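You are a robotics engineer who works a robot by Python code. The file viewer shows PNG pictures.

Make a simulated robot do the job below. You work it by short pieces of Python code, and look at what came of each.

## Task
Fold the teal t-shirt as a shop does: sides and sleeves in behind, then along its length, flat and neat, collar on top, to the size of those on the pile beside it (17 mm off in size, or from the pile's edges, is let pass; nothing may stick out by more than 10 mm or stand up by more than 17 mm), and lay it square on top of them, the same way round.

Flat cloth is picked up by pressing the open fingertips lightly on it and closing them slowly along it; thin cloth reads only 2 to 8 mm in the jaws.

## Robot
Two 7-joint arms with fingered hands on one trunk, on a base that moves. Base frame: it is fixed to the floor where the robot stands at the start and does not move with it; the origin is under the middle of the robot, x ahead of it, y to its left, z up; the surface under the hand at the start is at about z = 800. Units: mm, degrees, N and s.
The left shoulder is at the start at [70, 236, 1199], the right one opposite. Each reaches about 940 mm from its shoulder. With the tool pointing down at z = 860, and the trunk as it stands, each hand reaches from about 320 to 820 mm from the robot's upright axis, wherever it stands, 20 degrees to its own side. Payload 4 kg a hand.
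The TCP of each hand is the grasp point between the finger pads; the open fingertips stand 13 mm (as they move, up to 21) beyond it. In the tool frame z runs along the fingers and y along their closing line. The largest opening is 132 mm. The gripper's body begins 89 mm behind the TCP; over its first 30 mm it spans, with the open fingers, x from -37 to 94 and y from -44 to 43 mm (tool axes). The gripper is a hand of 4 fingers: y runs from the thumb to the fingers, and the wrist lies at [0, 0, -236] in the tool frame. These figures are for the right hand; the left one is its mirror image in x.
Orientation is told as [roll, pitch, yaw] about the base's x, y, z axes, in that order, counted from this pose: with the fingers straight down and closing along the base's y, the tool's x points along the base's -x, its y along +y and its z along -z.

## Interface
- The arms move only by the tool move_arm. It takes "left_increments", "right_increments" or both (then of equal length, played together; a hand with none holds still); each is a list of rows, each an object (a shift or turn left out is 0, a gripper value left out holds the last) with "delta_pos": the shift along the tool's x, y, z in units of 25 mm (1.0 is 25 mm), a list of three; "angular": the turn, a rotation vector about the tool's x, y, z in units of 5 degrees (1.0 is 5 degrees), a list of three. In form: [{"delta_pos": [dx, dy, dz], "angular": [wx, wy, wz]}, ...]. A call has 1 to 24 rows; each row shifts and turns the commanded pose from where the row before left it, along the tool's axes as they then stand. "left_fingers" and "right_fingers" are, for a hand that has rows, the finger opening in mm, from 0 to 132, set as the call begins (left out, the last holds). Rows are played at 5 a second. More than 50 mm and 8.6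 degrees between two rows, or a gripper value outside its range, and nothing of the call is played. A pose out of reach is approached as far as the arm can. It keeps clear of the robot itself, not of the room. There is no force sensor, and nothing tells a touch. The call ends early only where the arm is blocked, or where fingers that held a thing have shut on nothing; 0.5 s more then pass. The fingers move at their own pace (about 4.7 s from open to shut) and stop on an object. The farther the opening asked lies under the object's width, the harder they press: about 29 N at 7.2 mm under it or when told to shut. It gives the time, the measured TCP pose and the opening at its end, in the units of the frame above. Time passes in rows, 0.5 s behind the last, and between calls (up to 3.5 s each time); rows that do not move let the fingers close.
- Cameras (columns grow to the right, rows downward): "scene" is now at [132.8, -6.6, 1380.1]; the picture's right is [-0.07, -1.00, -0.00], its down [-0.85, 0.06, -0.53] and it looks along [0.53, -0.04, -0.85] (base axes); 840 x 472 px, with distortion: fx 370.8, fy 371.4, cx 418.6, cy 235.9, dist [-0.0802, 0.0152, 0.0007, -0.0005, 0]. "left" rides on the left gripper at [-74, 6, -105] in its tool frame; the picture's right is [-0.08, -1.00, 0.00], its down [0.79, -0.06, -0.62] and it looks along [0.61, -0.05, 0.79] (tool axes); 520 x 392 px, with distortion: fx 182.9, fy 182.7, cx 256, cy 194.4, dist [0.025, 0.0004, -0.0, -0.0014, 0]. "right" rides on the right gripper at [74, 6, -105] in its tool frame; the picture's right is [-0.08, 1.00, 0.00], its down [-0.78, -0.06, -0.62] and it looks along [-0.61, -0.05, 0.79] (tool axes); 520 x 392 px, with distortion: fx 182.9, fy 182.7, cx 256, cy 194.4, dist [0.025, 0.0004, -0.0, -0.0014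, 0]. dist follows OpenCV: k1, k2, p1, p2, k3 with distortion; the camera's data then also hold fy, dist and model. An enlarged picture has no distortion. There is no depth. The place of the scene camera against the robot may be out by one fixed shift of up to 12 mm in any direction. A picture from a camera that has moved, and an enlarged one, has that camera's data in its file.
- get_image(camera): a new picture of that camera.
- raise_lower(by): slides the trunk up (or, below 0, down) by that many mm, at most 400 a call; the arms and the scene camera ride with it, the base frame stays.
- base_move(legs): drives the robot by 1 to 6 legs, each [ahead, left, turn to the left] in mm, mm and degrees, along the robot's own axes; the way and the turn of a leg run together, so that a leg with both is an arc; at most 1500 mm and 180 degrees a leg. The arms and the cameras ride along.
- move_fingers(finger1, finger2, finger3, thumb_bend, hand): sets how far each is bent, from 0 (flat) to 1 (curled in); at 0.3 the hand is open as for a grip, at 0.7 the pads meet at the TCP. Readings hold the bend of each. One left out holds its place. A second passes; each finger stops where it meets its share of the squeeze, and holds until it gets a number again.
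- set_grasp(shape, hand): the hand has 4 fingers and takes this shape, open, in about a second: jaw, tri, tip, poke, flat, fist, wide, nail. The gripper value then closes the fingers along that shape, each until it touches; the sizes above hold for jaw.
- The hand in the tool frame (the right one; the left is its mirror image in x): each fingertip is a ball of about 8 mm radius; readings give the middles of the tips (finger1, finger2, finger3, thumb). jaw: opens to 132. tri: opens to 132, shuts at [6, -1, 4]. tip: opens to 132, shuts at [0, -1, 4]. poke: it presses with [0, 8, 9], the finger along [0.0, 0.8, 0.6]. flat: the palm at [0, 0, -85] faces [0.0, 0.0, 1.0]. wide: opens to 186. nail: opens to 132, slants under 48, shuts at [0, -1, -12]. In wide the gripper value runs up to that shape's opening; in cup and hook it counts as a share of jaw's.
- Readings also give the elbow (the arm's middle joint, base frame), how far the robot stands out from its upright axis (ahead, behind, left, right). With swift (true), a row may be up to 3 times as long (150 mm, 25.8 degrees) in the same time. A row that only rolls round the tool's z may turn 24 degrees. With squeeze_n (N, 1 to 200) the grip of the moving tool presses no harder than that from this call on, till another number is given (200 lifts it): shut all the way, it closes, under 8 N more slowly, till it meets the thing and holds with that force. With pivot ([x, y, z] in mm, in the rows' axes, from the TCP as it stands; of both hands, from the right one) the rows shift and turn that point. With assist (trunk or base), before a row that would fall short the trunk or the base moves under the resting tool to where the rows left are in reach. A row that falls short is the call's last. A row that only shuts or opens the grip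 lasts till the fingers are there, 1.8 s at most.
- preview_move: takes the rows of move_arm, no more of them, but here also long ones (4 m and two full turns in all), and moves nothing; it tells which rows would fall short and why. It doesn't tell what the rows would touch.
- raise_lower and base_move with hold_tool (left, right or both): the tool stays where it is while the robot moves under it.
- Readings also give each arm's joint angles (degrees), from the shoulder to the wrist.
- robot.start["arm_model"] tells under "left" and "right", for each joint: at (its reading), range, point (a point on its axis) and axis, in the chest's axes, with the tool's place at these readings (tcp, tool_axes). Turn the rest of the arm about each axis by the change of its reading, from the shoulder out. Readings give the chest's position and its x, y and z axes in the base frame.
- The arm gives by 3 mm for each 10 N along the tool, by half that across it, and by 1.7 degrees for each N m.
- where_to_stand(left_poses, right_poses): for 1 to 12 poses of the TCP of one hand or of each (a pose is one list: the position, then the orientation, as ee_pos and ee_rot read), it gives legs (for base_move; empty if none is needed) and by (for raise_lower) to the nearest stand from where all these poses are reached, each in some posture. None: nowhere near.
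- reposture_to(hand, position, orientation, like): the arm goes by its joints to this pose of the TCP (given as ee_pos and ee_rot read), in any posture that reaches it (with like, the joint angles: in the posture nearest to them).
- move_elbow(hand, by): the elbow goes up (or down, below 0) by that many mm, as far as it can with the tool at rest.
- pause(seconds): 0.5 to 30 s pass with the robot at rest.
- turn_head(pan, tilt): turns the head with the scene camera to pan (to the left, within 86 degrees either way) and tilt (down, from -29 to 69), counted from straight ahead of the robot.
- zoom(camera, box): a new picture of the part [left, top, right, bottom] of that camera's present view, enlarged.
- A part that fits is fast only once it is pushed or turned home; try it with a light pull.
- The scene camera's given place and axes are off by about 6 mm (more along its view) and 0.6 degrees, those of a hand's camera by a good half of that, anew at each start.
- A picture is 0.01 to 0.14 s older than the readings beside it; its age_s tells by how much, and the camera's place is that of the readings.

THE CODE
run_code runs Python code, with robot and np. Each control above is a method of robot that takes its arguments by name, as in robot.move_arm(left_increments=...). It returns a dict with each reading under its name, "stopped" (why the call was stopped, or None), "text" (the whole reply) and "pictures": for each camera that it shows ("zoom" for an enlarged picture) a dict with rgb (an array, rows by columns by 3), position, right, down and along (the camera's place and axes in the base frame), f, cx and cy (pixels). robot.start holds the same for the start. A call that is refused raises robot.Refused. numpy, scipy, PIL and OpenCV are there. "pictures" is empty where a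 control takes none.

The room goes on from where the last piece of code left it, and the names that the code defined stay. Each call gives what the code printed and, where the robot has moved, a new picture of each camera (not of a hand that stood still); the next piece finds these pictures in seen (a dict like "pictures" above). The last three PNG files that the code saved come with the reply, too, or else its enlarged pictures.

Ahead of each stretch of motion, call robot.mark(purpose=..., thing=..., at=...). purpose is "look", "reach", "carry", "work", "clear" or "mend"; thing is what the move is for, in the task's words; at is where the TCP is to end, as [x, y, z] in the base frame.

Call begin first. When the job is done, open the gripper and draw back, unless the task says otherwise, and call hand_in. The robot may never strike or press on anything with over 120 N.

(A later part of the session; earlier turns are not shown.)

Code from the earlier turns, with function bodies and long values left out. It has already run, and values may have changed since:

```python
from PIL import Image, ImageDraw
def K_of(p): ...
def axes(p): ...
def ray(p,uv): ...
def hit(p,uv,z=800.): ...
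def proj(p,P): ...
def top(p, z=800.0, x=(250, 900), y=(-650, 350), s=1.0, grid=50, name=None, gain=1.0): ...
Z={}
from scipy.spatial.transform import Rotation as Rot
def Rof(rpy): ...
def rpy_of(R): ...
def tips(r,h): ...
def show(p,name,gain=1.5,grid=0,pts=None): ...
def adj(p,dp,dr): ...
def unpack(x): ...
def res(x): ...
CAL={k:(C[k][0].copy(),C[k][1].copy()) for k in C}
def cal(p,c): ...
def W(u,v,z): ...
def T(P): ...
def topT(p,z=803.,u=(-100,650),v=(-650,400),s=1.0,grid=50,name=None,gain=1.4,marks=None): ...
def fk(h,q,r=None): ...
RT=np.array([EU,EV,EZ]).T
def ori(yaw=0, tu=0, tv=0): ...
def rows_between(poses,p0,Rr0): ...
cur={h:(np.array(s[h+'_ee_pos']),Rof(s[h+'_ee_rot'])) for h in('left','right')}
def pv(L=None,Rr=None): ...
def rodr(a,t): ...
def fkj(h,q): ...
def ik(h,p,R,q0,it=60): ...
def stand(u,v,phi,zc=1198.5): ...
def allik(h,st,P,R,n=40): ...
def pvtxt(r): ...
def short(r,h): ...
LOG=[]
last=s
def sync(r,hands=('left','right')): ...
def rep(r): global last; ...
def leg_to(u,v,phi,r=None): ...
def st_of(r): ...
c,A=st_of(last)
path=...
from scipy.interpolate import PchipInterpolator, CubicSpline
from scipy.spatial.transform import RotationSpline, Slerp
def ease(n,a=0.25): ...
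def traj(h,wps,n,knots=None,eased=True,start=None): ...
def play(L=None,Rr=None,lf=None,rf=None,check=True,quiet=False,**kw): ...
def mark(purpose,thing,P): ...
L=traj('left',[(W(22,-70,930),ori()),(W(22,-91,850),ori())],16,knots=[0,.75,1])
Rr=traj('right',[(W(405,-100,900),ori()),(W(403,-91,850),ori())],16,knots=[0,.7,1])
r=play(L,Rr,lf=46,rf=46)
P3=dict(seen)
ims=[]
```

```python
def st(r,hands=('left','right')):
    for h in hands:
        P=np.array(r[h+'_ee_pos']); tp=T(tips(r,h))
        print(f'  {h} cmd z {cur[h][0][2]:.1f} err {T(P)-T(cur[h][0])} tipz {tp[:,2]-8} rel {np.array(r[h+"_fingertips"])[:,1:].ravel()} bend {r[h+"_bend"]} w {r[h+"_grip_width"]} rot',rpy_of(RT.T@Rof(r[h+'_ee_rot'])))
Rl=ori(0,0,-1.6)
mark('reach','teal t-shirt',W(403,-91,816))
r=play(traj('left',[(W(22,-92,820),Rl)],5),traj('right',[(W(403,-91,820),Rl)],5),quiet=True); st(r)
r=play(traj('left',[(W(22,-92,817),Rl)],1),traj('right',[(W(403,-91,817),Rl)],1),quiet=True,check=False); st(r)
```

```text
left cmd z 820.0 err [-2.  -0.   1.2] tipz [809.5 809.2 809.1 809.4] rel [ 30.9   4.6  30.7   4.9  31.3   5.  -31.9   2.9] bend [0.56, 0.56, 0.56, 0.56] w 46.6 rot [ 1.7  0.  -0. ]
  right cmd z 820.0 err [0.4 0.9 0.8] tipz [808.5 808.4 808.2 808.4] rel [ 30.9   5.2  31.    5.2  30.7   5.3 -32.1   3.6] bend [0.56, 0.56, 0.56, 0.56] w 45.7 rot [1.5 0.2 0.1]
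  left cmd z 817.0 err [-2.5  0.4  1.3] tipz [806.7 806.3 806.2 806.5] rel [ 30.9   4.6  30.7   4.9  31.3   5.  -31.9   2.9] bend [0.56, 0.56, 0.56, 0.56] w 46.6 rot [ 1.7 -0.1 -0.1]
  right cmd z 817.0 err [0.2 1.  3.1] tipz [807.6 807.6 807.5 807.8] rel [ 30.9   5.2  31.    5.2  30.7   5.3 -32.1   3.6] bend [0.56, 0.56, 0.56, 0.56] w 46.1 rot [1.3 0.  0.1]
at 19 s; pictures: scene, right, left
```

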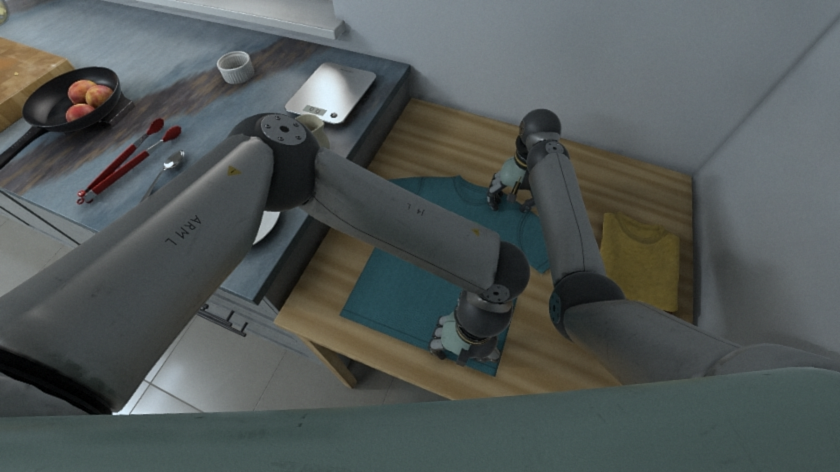

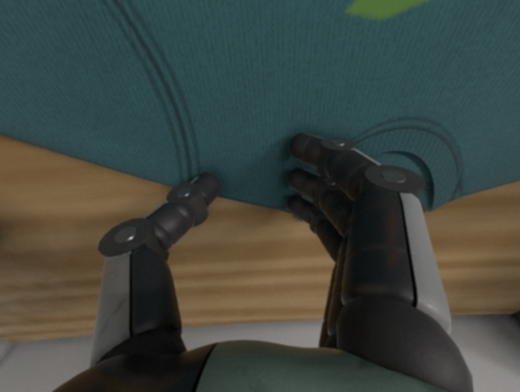

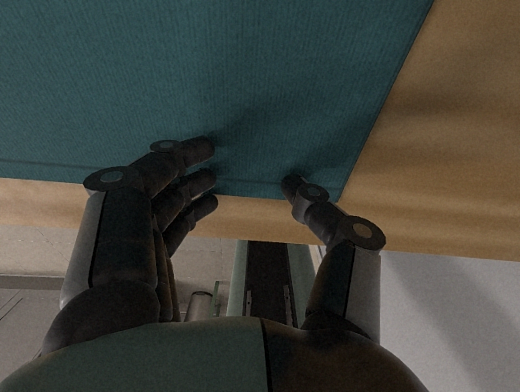

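```python
for z in (814,811.5,809):
    r=play(traj('left',[(W(22,-92,z),Rl)],1),None,quiet=True,check=False); st(r)
    if r['left_ee_pos'][2]-z>2.6: break
```

```text
left cmd z 814.0 err [-2.2  0.7  2. ] tipz [804.3 804.  803.8 804.2] rel [ 30.9   4.6  30.7   4.9  31.3   5.  -31.9   2.9] bend [0.56, 0.56, 0.56, 0.56] w 46.4 rot [ 1.6 -0.1 -0.1]
  right cmd z 817.0 err [0.3 1.4 3.3] tipz [807.7 807.8 807.6 807.5] rel [ 30.9   5.2  31.    5.2  30.7   5.3 -33.3   4.1] bend [0.56, 0.56, 0.56, 0.56] w 45.7 rot [ 1.2  0.  -0. ]
  left cmd z 811.5 err [-2.1  0.1  4.1] tipz [803.7 803.4 803.3 802.4] rel [ 30.9   4.6  30.7   4.9  31.3   5.  -32.4   4.5] bend [0.56, 0.56, 0.56, 0.57] w 45.1 rot [ 1.3 -0.1 -0.1]
  right cmd z 817.0 err [0.2 1.5 3.4] tipz [807.8 807.9 807.7 807.6] rel [ 30.9   5.2  31.    5.2  30.7   5.3 -33.3   4.1] bend [0.56, 0.56, 0.56, 0.56] w 45.7 rot [1.2 0.  0.1]
at 20 s; pictures: scene
```

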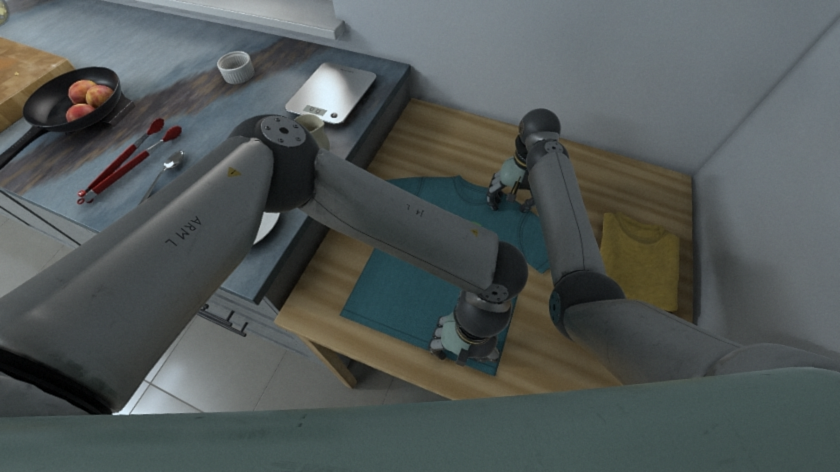

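```python
mark('work','teal t-shirt',W(403,-91,820))
r=play([cur['left']]*8,[cur['right']]*8,lf=0,rf=0,quiet=True,check=False); st(r); print(r['stopped'],r['clock'])
def both(name='c.png',box=(140,70,380,260),gain=1.6):
    ims=[np.clip(robot.zoom(camera=h,box=list(box))['pictures']['zoom']['rgb']*gain,0,255).astype(np.uint8) for h in('right','left')]
    Image.fromarray(np.hstack(ims)).save(name)
both()
```

```text
left cmd z 811.5 err [-2.  -0.1  4.7] tipz [808.4 801.9 809.7 810.9] rel [-11.7  -0.4   8.    6.5 -11.5  -1.9  -0.4  -2.7] bend [0.79, 0.69, 0.79, 0.75] w 0.0 rot [ 1.6 -0.2  0. ]
  right cmd z 817.0 err [0.1 1.7 2.7] tipz [807.2 806.  806.1 806.4] rel [ -1.    4.5  -0.2   5.7  -0.9   5.5 -59.    4.2] bend [0.73, 0.73, 0.73, 0.42] w 34.4 rot [1.1 0.1 0. ]
None 24.8
at 25 s; pictures: scene, right, left, c.png
```

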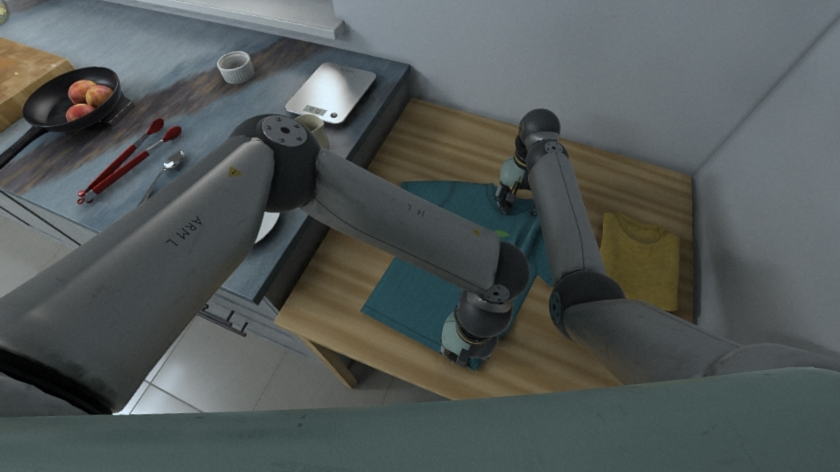

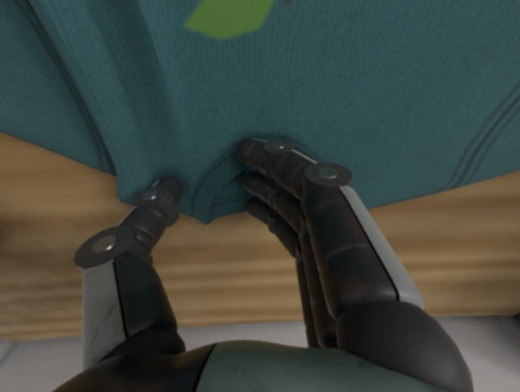

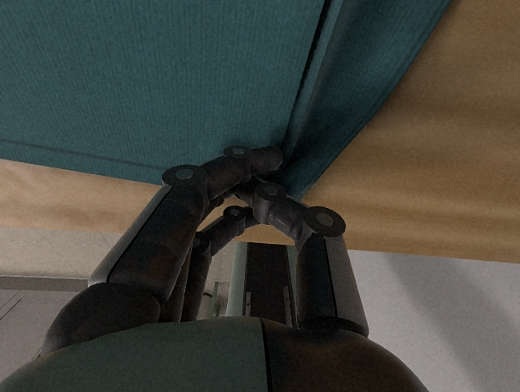

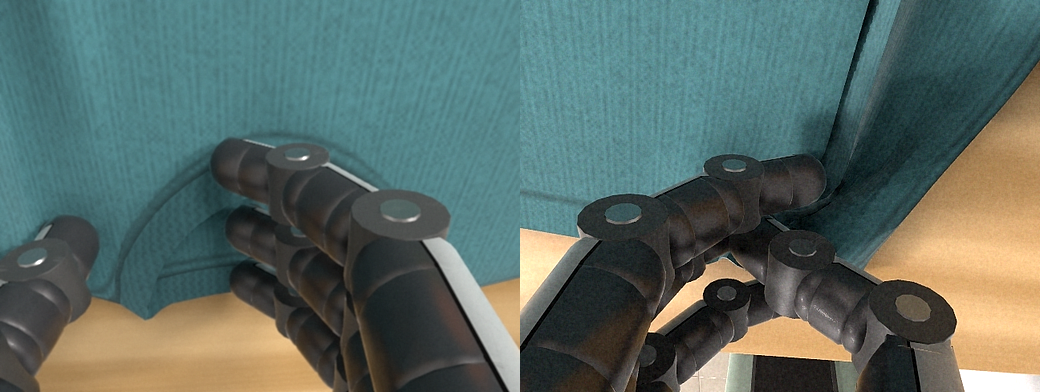

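```python
P4=dict(seen); S4=last
print(last['text'])
topT(cal(P4['scene'],'scene'),u=(-80,520),v=(-340,300),s=1.3,name='a.png')
topT(cal(P4['right'],'right'),u=(300,480),v=(-260,60),s=2.8,grid=20,name='b.png',gain=1.4,marks=[t[:2] for t in T(tips(last,'right'))])
topT(cal(P4['left'],'left'),u=(-60,120),v=(-230,60),s=2.8,grid=20,name='c.png',gain=1.4,marks=[t[:2] for t in T(tips(last,'left'))])
```

```text
clock: 24.8
left_ee_pos: [368.2, -123.5, 816.2]
left_ee_rot: [1.6, -0.2, -10.2]
left_grip_width: 0.0
left_shape: jaw
left_bend: [0.79, 0.69, 0.79, 0.75]
left_fingertips: [[-23.5, -11.7, -0.4], [-0.4, 8.0, 6.5], [22.5, -11.5, -1.9], [0.4, -0.4, -2.7]]
left_joint angles: [76.0, -14.0, -119.5, 93.6, -66.4, -15.7, -96.8]
left_elbow: [397.9, 120.1, 1253.1]
right_ee_pos: [745.7, -188.6, 819.7]
right_ee_rot: [1.1, 0.1, -10.2]
right_grip_width: 34.4
right_shape: jaw
right_bend: [0.73, 0.73, 0.73, 0.42]
right_fingertips: [[23.1, -1.0, 4.5], [0.3, -0.2, 5.7], [-22.8, -0.9, 5.5], [0.5, -59.0, 4.2]]
right_joint angles: [32.0, 1.1, 3.9, 61.0, -1.6, -92.6, -67.3]
right_elbow: [390.1, -264.0, 1069.7]
left joints allow a turn about the tool's z of: [80.0, -280.0]
right joints allow a turn about the tool's z of: [110.0, -250.0]
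trunk travel left (down, up): [-828.0, 112.0]
robot x, y, heading: [53.3, -99.4, 14.7]
stands out: [690.0, 290.0, 300.0, 340.0]
chest position: [59.3, -99.9, 1347.7]
chest axes: [[0.9667, 0.256, -0.0025], [-0.256, 0.9667, 0.0007], [0.0026, 0.0, 1.0]]
head pan, tilt: [-4.2, 57.8]
at 25 s; pictures: a.png, b.png, c.png
```

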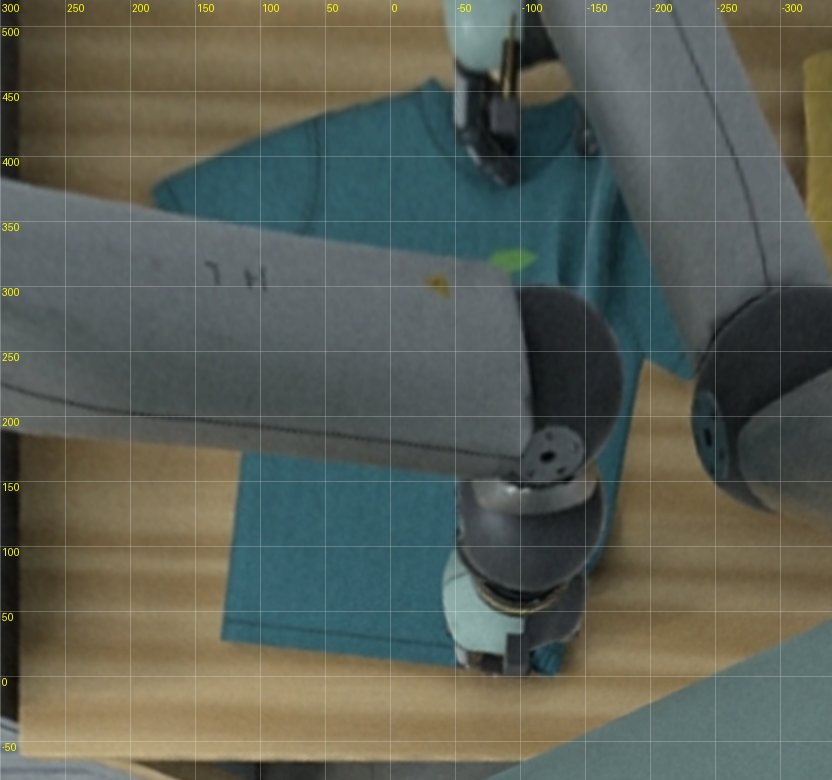

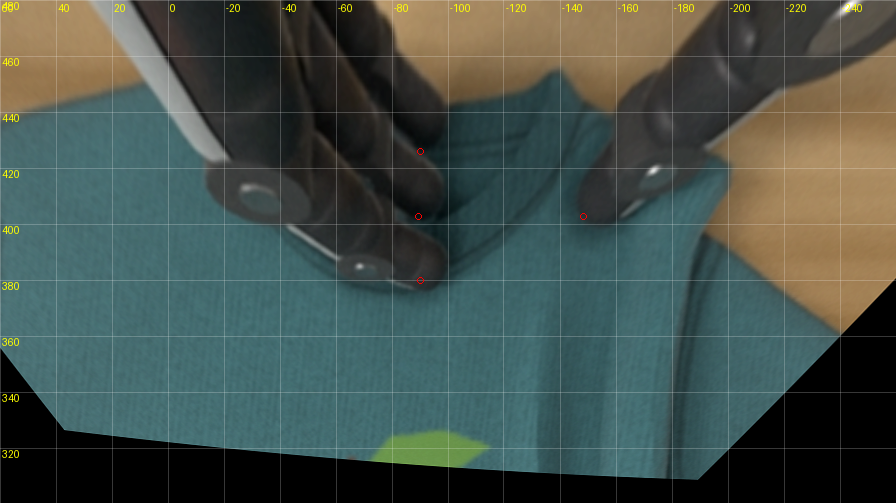

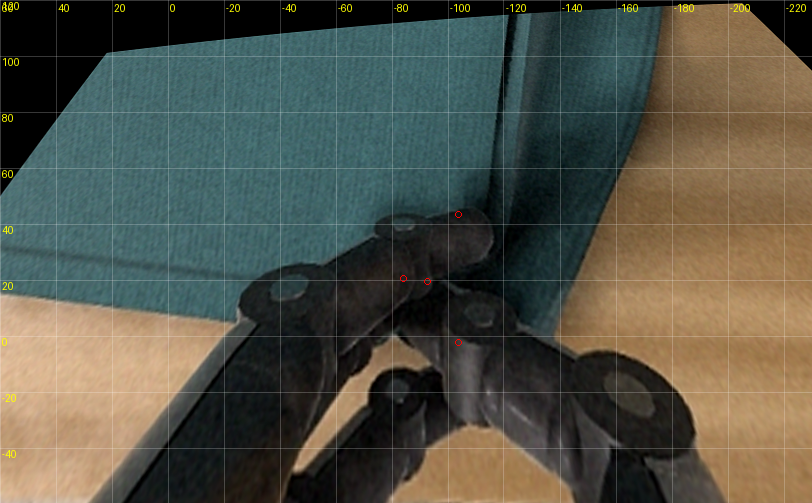

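```python
z=robot.zoom(camera='left',box=[210,125,330,225])['pictures']['zoom']; show(z,'a.png',gain=2.6)
mark('mend','teal t-shirt',W(400,-165,845))
Rn=ori(-6,0,-1.6)
r=play(None,traj('right',[(W(403,-91,840),Rl),(W(402,-140,852),Rn),(W(401,-165,848),Rn)],10,knots=[0,.3,.75,1]),rf=50); st(r)
z=robot.get_image(camera='right')['pictures']['right']
topT(cal(z,'right'),u=(300,480),v=(-320,0),s=2.8,grid=20,name='b.png',gain=1.5,marks=[t[:2] for t in T(tips(last,'right'))])
```

```text
t 29.0 base T [-294.1 -124.3] 24.9 chest z 1347.9 out [670.0, 290.0, 300.0, 400.0]
 left: T [ 20.1 -92.4 816.3] err [-1.9 -0.4  4.8] rot [ 1.7 -0.2  0. ] w 0.0 elb [   6.  153. 1253.] q [  76.  -14. -120.   94.  -66.  -16.  -97.]
 right: T [ 400.9 -164.6  848. ] err [-0.1  0.4  0. ] rot [ 1.7  0.1 -6.2] w 49.4 elb [  49. -256. 1052.] q [  27.    4.   11.   74.   -2. -100.  -68.]
  left cmd z 811.5 err [-1.9 -0.4  4.8] tipz [808.4 802.  810.2 811. ] rel [-11.7  -0.4   8.    6.5 -12.5  -2.4  -0.4  -2.7] bend [0.79, 0.69, 0.79, 0.75] w 0.0 rot [ 1.7 -0.2  0. ]
  right cmd z 848.0 err [-0.1  0.4  0. ] tipz [835.8 836.1 835.7 835. ] rel [ 32.4   5.2  33.4   4.9  32.4   5.2 -34.6   4. ] bend [0.55, 0.55, 0.55, 0.55] w 49.4 rot [ 1.7  0.1 -6.2]
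at 29 s; pictures: scene, right, a.png, b.png
```

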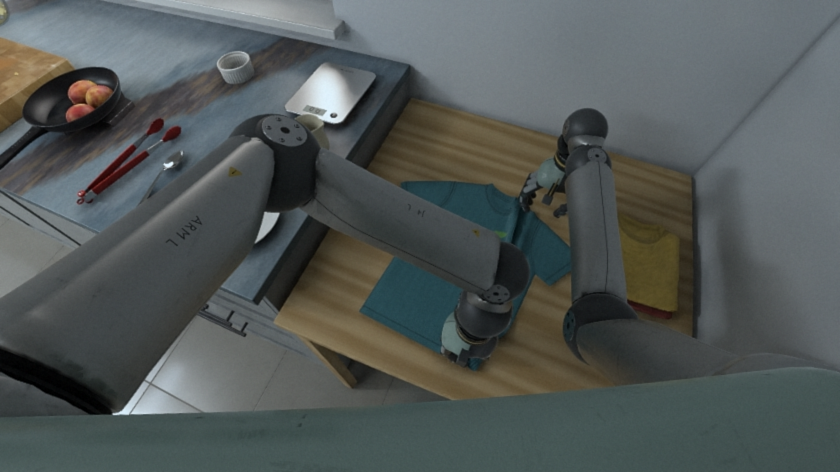

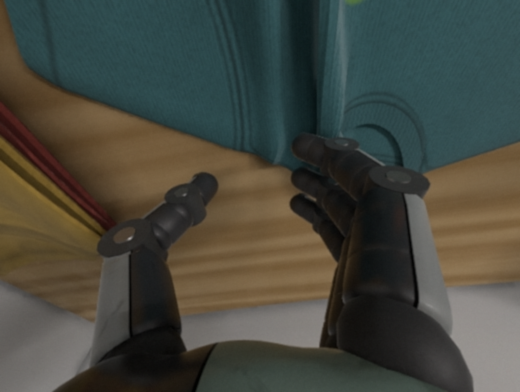

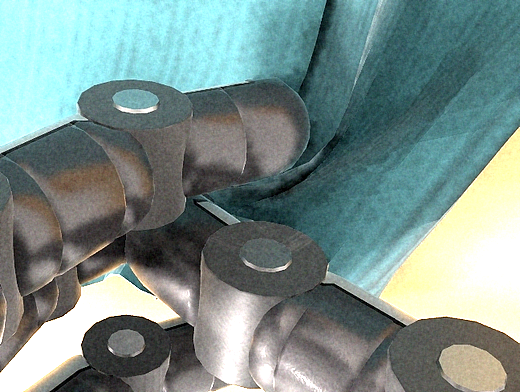

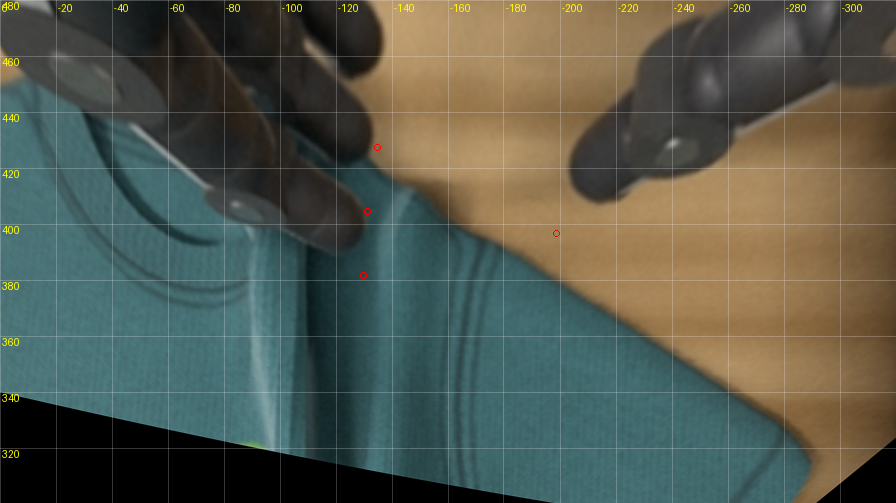

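```python
P5=dict(seen)
z=robot.zoom(camera='right',box=[190,0,450,200])['pictures']['zoom']; show(z,'a.png',gain=1.7)
z=robot.zoom(camera='scene',box=[440,160,600,290])['pictures']['zoom']; show(z,'b.png',gain=1.7)
z=robot.zoom(camera='scene',box=[340,160,600,380])['pictures']['zoom']
topT(cal(z,'scene'),u=(-40,500),v=(-340,240),s=1.5,name='c.png')
```

```text
at 29 s; pictures: a.png, b.png, c.png
```

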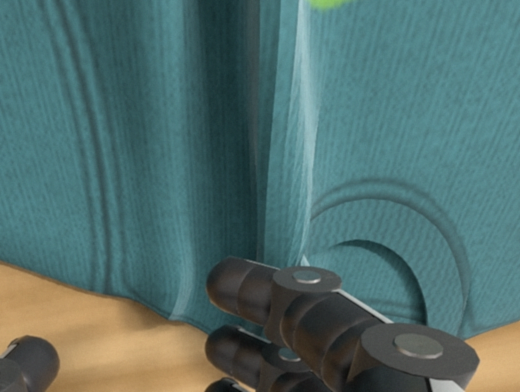

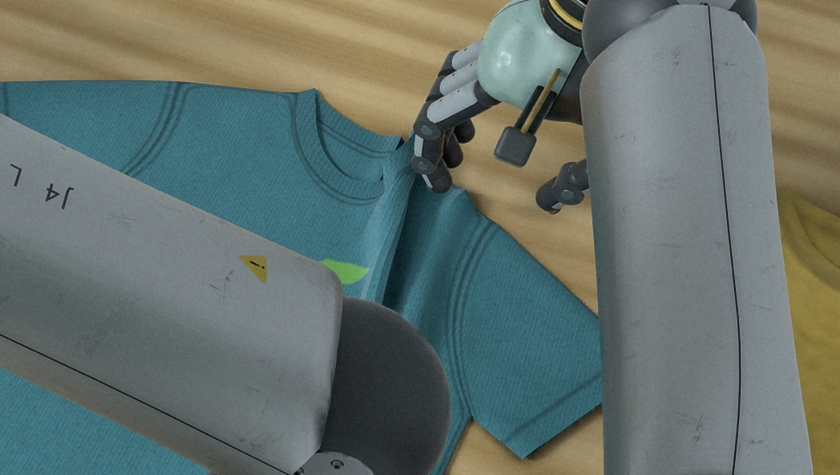

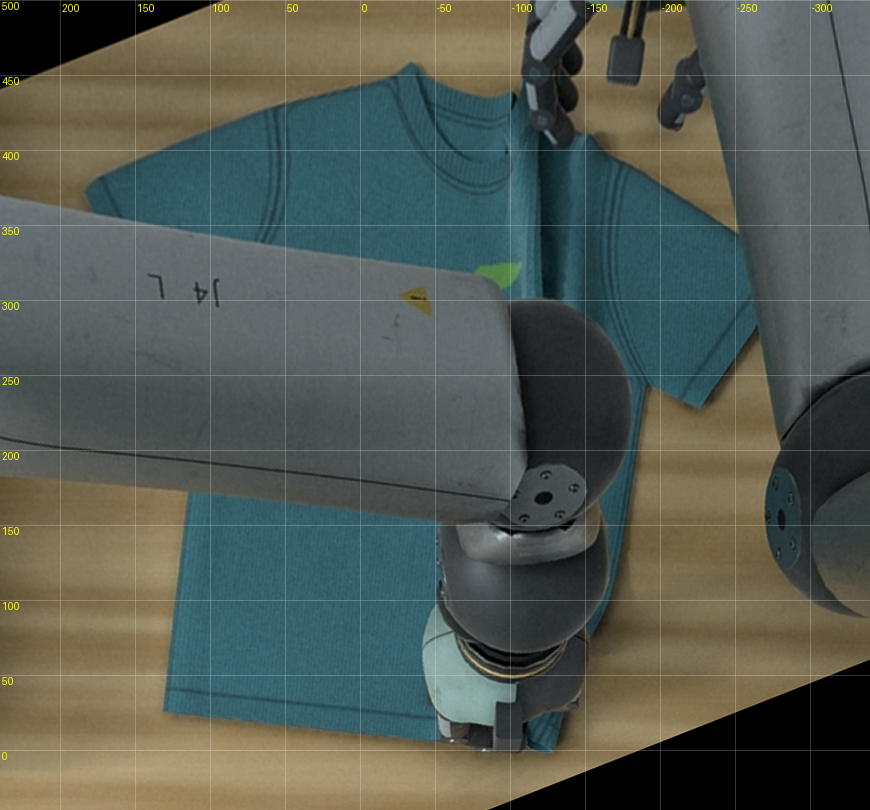

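```python
TH46=np.array([0,-32.1,3.6])
def at_thumb(u,v,zc,R,rel=TH46): return (W(u,v,zc)-R@rel,R)
Rt_=ori(-6,0,-22)
mark('mend','teal t-shirt',at_thumb(389,-205,815,Rt_)[0])
r=play(None,traj('right',[at_thumb(386,-157,836,Rt_),at_thumb(386,-156,815,Rt_)],10,knots=[0,.65,1]),rf=46,quiet=True); st(r,['right'])
z=robot.zoom(camera='right',box=[130,0,450,250])['pictures']['zoom']; show(z,'a.png',gain=1.7)
```

```text
right cmd z 830.3 err [0.2 0.5 0.7] tipz [831.  829.8 828.6 808.4] rel [ 31.7   5.1  30.8   5.   30.9   5.4 -32.5   2.7] bend [0.56, 0.56, 0.56, 0.56] w 46.6 rot [21.9  2.3 -5.4]
at 32 s; pictures: scene, right, a.png
```

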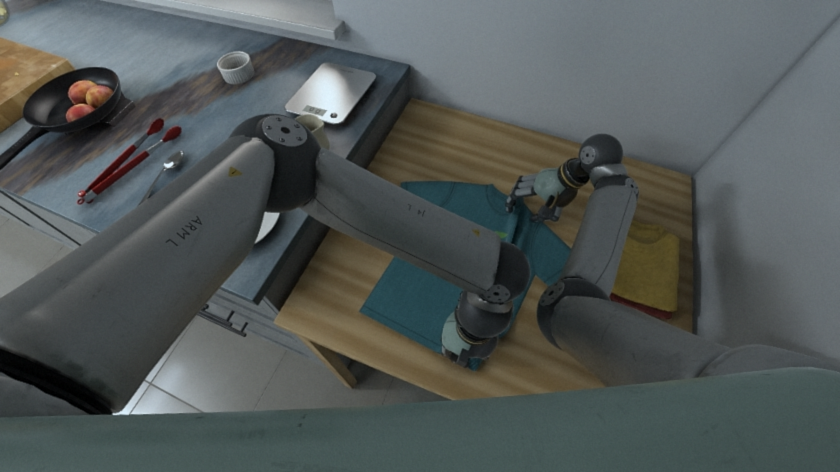

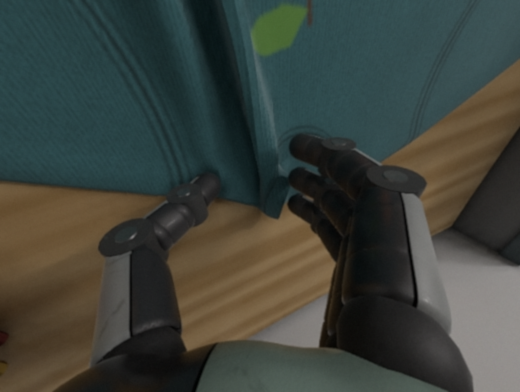

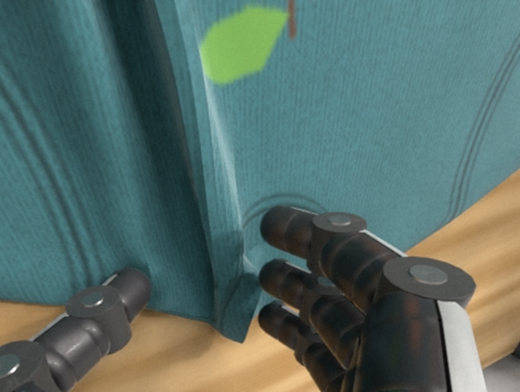

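```python
r=play(None,traj('right',[at_thumb(386,-157,813.7,Rt_),at_thumb(389,-203,813.7,Rt_)],10,knots=[0,.12,1]),quiet=True); st(r,['right'])
z=robot.zoom(camera='right',box=[130,0,450,250])['pictures']['zoom']; show(z,'a.png',gain=1.7)
topT(cal(z,'right'),u=(280,480),v=(-320,0),s=2.8,grid=20,name='b.png',gain=1.5,marks=[t[:2] for t in T(tips(last,'right'))])
```

```text
right cmd z 829.0 err [0.3 1.3 1.9] tipz [830.8 829.7 828.5 808.3] rel [ 31.7   5.1  30.8   5.   30.9   5.4 -32.5   2.7] bend [0.56, 0.56, 0.56, 0.56] w 46.0 rot [21.8  2.2 -5.4]
at 35 s; pictures: scene, right, a.png, b.png
```

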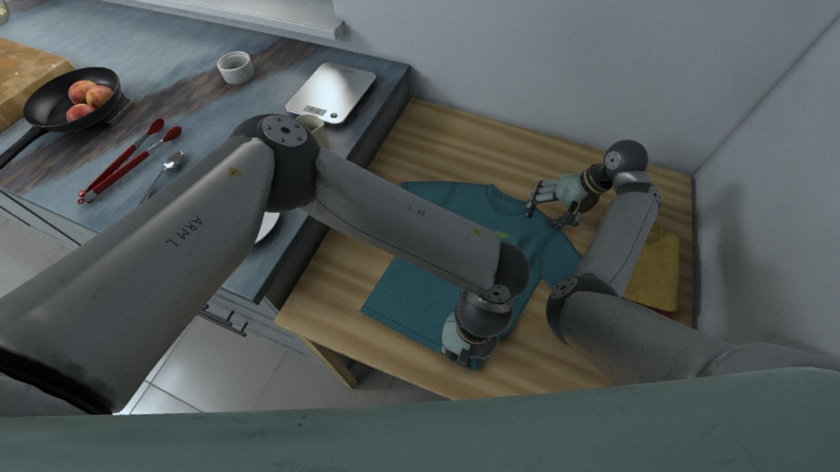

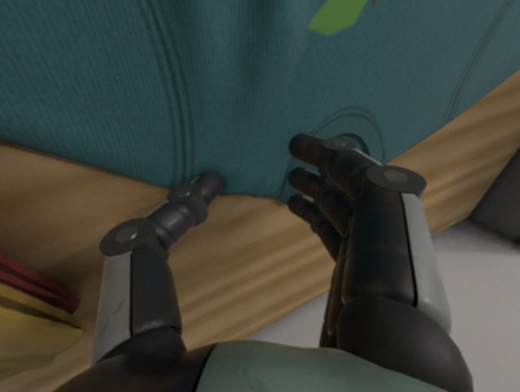

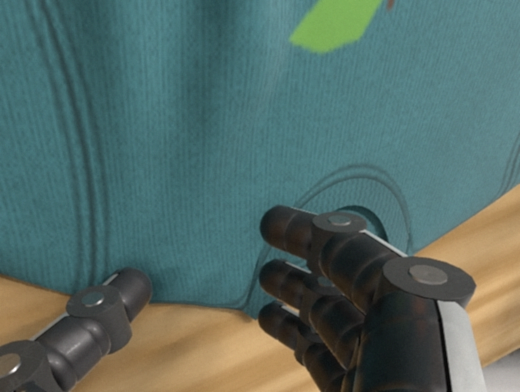

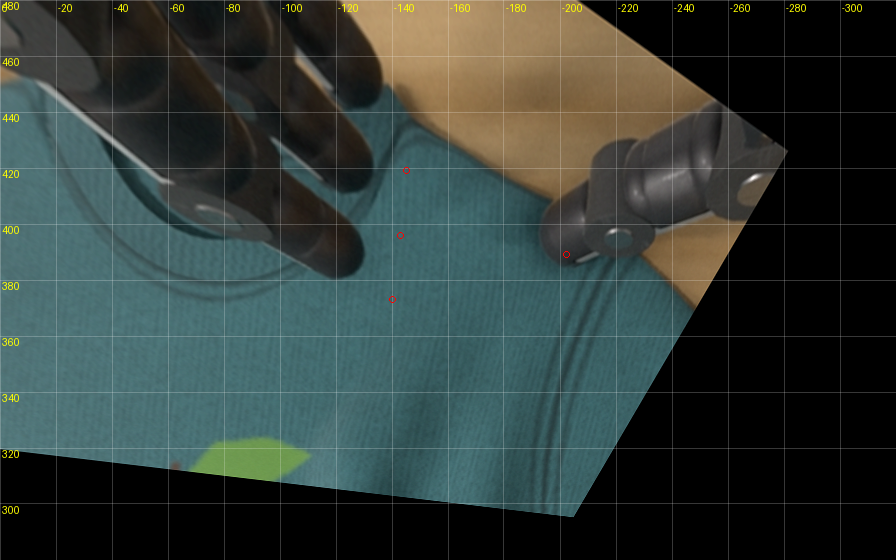

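```python
Rn=ori(-6,0,-1.7)
pz=at_thumb(389,-202,814.6,Rn)
mark('mend','teal t-shirt',pz[0])
r=play(None,traj('right',[at_thumb(389,-202.5,814.2,ori(-6,0,-12)),pz],7),quiet=True); st(r,['right'])
r=play(None,[cur['right']],rf=30,quiet=True,check=False); st(r,['right']); print(r['clock'])
z=robot.zoom(camera='right',box=[140,70,380,260])['pictures']['zoom']; show(z,'a.png',gain=1.7)
```

```text
right cmd z 819.1 err [-0.3  0.5  0.5] tipz [808.  807.  808.3 808.9] rel [ 26.    4.3  25.8   5.3  27.2   4.  -25.7   2. ] bend [0.59, 0.59, 0.59, 0.59] w 39.0 rot [ 1.5  0.  -6.2]
  right cmd z 819.1 err [-0.2  0.6  0.6] tipz [809.4 808.8 809.1 812.7] rel [11.1  2.6 11.9  3.2 11.4  3.  -8.5 -1.2] bend [0.69, 0.68, 0.69, 0.67] w 16.4 rot [ 1.6 -0.1 -6.1]
38.0
at 38 s; pictures: scene, right, a.png
```

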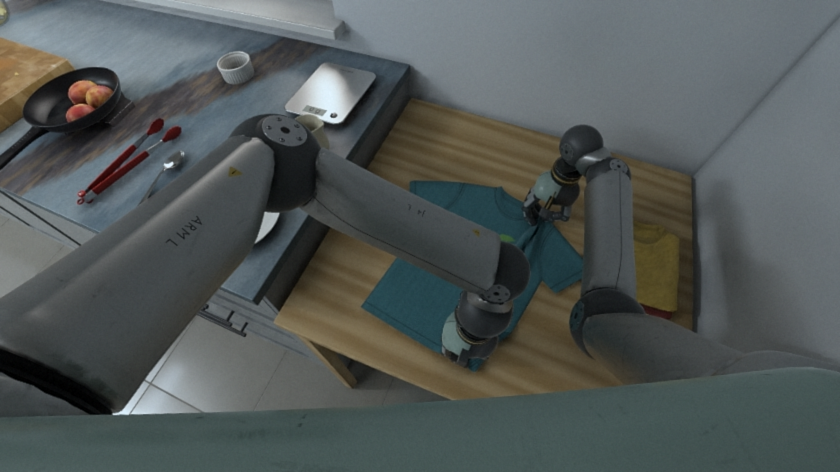

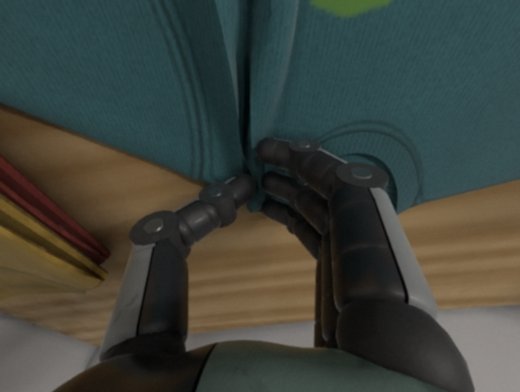

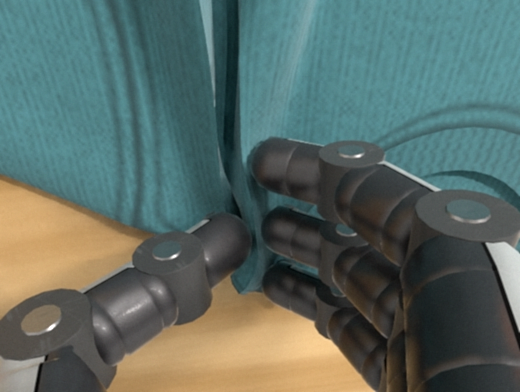

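```python
r=play(None,[cur['right']],rf=0,squeeze_n=10,quiet=True,check=False); st(r,['right']); print(r['clock'],r['stopped'])
pr=T(cur['right'][0]); print(pr)
mark('work','teal t-shirt',W(pr[0],-91,1170))
r=play(traj('left',[(W(22,-90,850),ori(-5,0,-1.6))],6),traj('right',[(W(pr[0]+1,pr[1]+8,857),ori(-8,0,-1.7))],6),quiet=True); st(r); print(r['stopped'])
both(box=(110,20,410,270))
```

```text
right cmd z 819.1 err [-0.2  0.7  0.7] tipz [808.1 806.7 809.2 810.8] rel [ 8.1  3.9  9.6  5.4  7.4  2.9 -7.5  0.8] bend [0.7, 0.69, 0.71, 0.68] w 7.7 rot [ 1.7 -0.1 -6.1]
39.5 None
[ 392.4 -170.2  819.1]
  left cmd z 850.0 err [-2.2  0.6  1.6] tipz [838.  836.8 838.6 839.3] rel [ 2.8  5.6  8.8  7.1  2.1  5.1 -6.   4.1] bend [0.72, 0.69, 0.72, 0.77] w 0.0 rot [ 1.7  0.1 -5.1]
  right cmd z 857.0 err [0.8 1.  0. ] tipz [845.1 843.9 846.4 848. ] rel [ 6.3  4.2  9.6  5.4  6.5  2.7 -7.5  0.8] bend [0.71, 0.69, 0.71, 0.68] w 6.6 rot [ 1.8  0.2 -8. ]
None
at 41 s; pictures: scene, right, left, c.png
```

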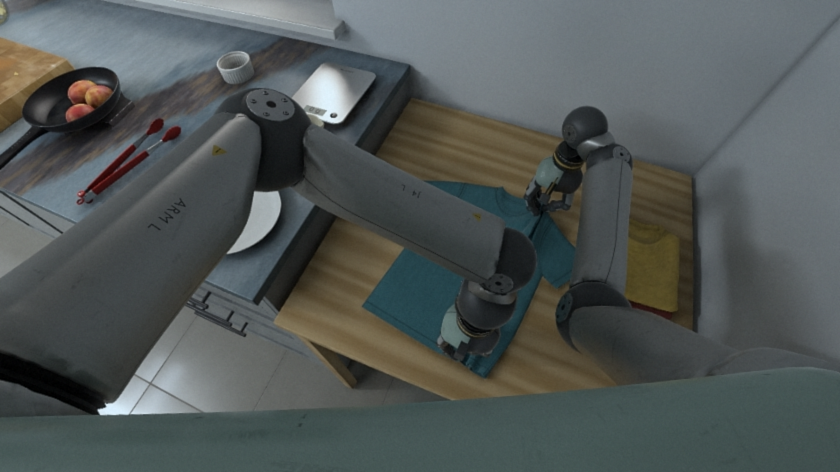

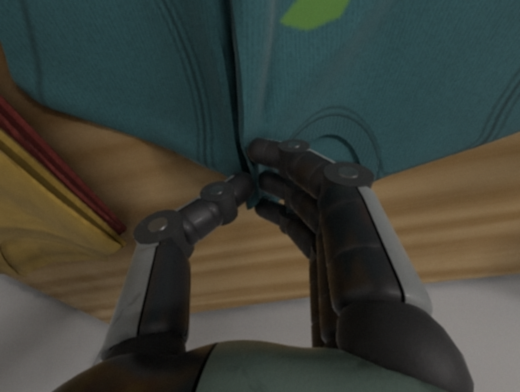

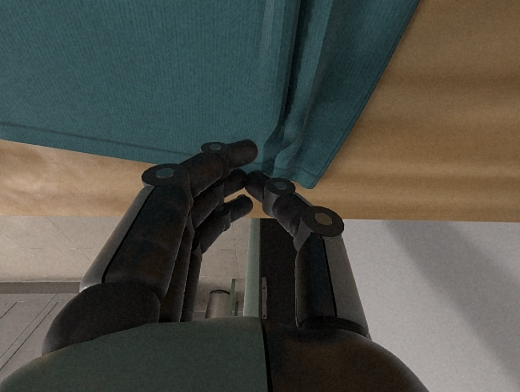

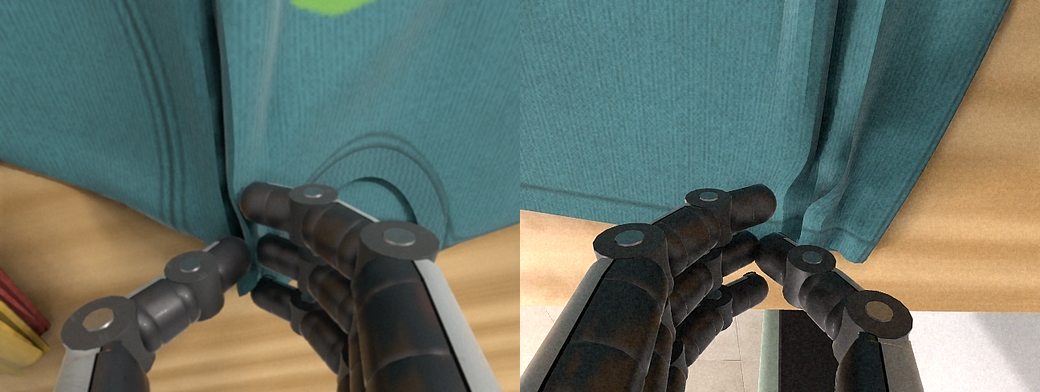

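```python
z=robot.zoom(camera='left',box=[150,0,440,220])['pictures']['zoom']; show(z,'a.png',gain=1.6)
z=robot.get_image(camera='left')['pictures']['left']
topT(cal(z,'left'),u=(-40,130),v=(-200,140),s=2.8,grid=20,name='b.png',gain=1.5,marks=[t[:2] for t in T(tips(last,'left'))])
z=robot.zoom(camera='scene',box=[340,160,600,385])['pictures']['zoom']
topT(cal(z,'scene'),u=(-40,500),v=(-340,240),s=1.5,name='c.png')
```

```text
at 43 s; pictures: a.png, b.png, c.png
```

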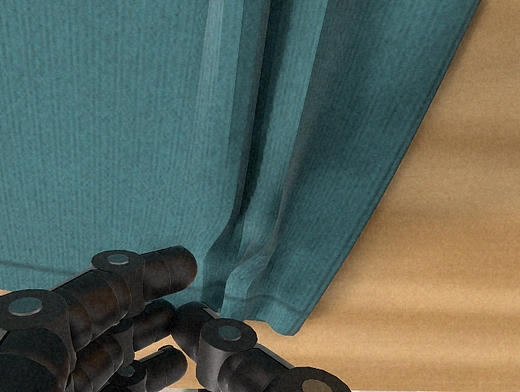

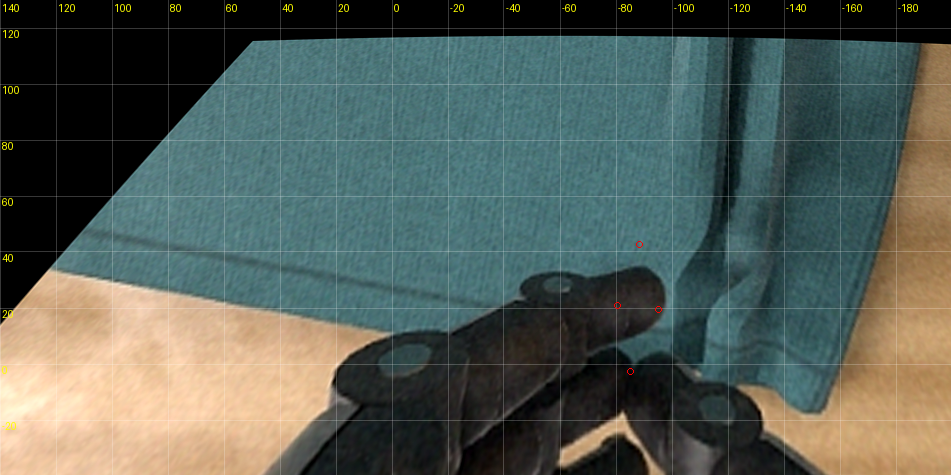

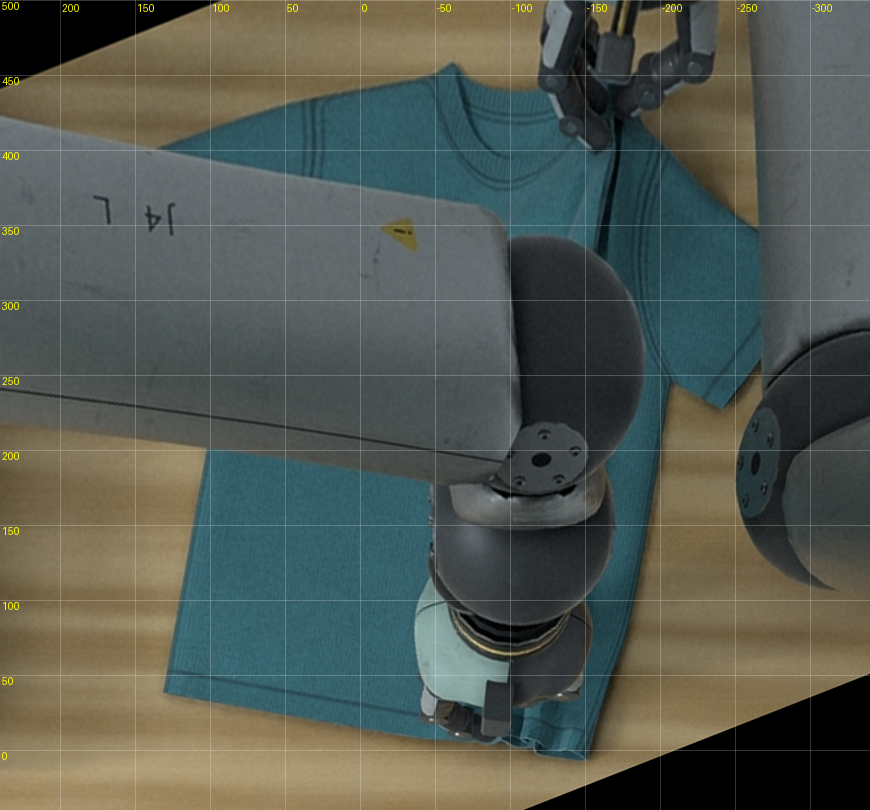

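```python
z=robot.zoom(camera='right',box=[200,120,310,225])['pictures']['zoom']; show(z,'a.png',gain=2.6)
z=robot.zoom(camera='scene',box=[480,175,600,250])['pictures']['zoom']; show(z,'b.png',gain=2.2)
z=robot.zoom(camera='scene',box=[410,320,530,385])['pictures']['zoom']; show(z,'c.png',gain=2.0)
```

```text
at 43 s; pictures: a.png, b.png, c.png
```

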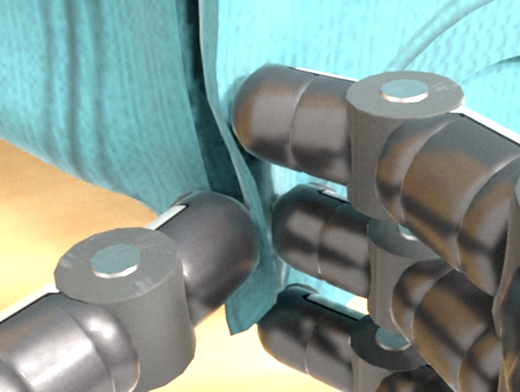

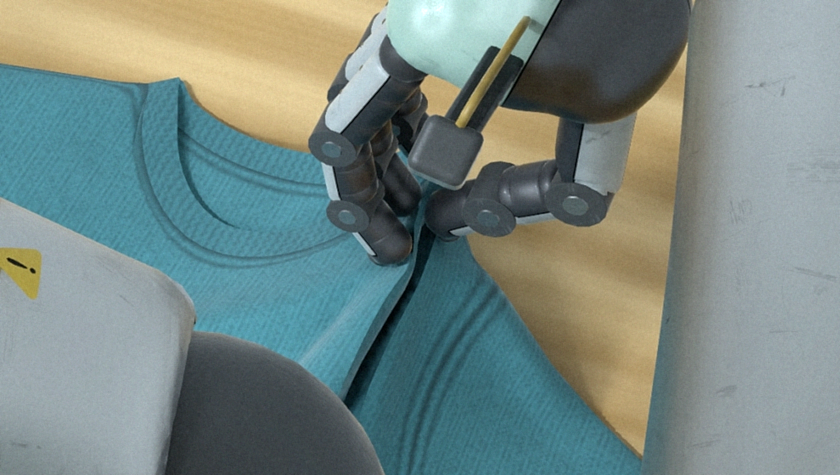

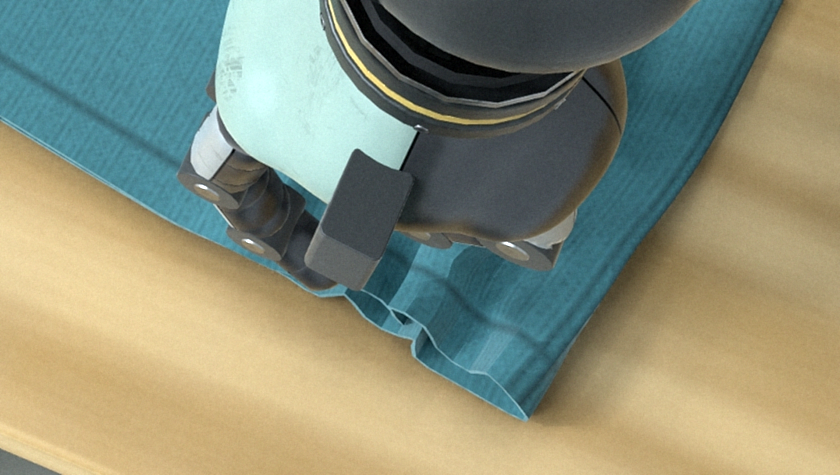

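```python
Rl2=ori(-10,0,-1.2)
mark('mend','teal t-shirt',W(18,-108,814))
r=play(traj('left',[(W(18,-108,840),Rl2),(W(18,-108,813.3),Rl2)],12,knots=[0,.6,1]),None,lf=50,quiet=True); st(r,['left'])
r=play([cur['left']],None,lf=100,quiet=True,check=False); st(r,['left'])
def lview(u=(-40,130),v=(-220,100),name='b.png',h='left',z=803):
    p=robot.get_image(camera=h)['pictures'][h]
    topT(cal(p,h),z=z,u=u,v=v,s=2.8,grid=20,name=name,gain=1.5,marks=[t[:2] for t in T(tips(last,h))])
lview()
z=robot.zoom(camera='scene',box=[400,310,540,385])['pictures']['zoom']; show(z,'c.png',gain=2.0)
```

```text
left cmd z 813.3 err [-1.7  0.1  2.5] tipz [802.9 802.6 802.9 803.5] rel [ 32.2   5.4  32.6   5.7  33.1   5.5 -34.4   3.8] bend [0.55, 0.55, 0.55, 0.55] w 49.0 rot [  0.9   0.1 -10. ]
  left cmd z 813.3 err [-2.  -0.2  1.9] tipz [801.9 802.3 802.3 801.9] rel [ 56.8   6.3  55.6   5.9  57.5   5.9 -60.4   4.2] bend [0.4, 0.41, 0.4, 0.39] w 101.5 rot [  1.    0.1 -10. ]
at 48 s; pictures: scene, left, b.png, c.png
```

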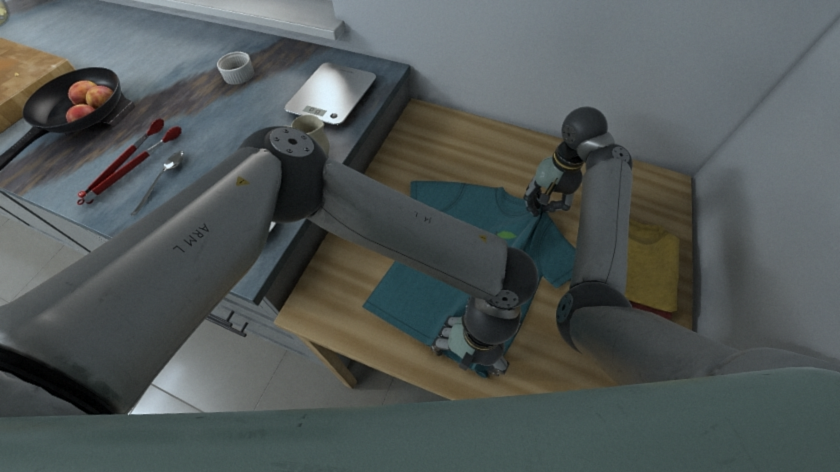

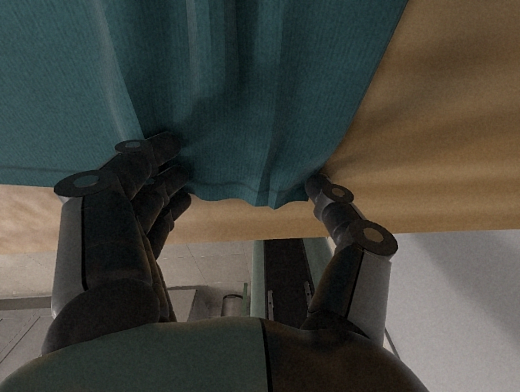

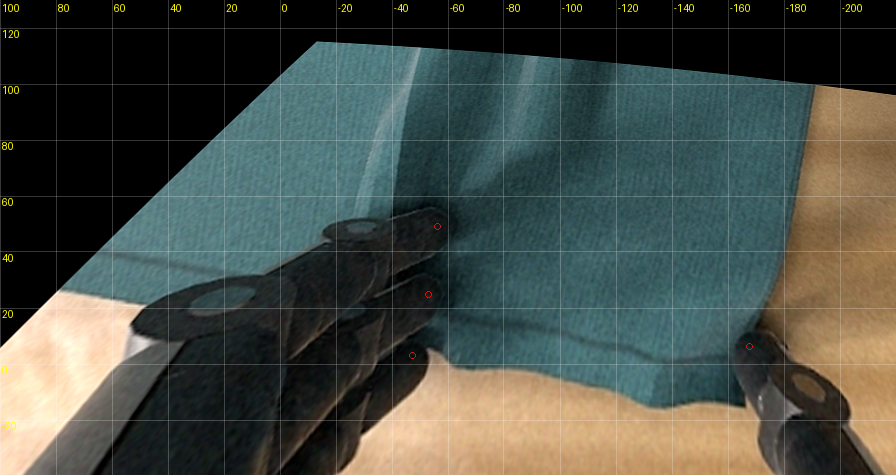

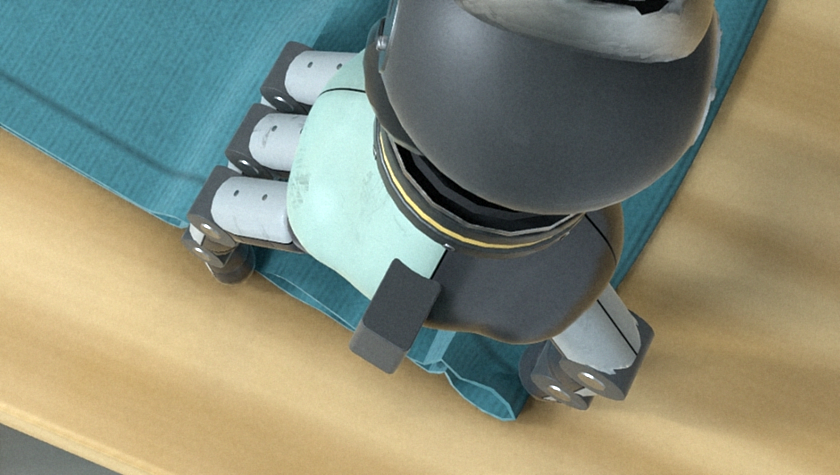

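```python
Rl2=ori(-10,0,-2.2)
L=[(W(18,-108,826),Rl2)]
L+=traj('left',[(W(19,-106,830),Rl2),(W(19,-105,824),Rl2)],11,start=L[0],eased=False)
L+=traj('left',[(W(19,-105,812.8),Rl2)],4,start=L[-1])
r=play(L,None,lf=36,squeeze_n=10,quiet=True); st(r,['left'])
lview(name='a.png')
```

```text
left cmd z 812.8 err [-1.9 -1.4 17.4] tipz [818.9 818.  817.9 816.4] rel [ 36.8   4.6  34.9   5.5  34.7   5.8 -41.5   4.2] bend [0.53, 0.53, 0.53, 0.51] w 59.3 rot [  2.2   0.3 -10. ]
at 49 s; pictures: scene, left, a.png
```

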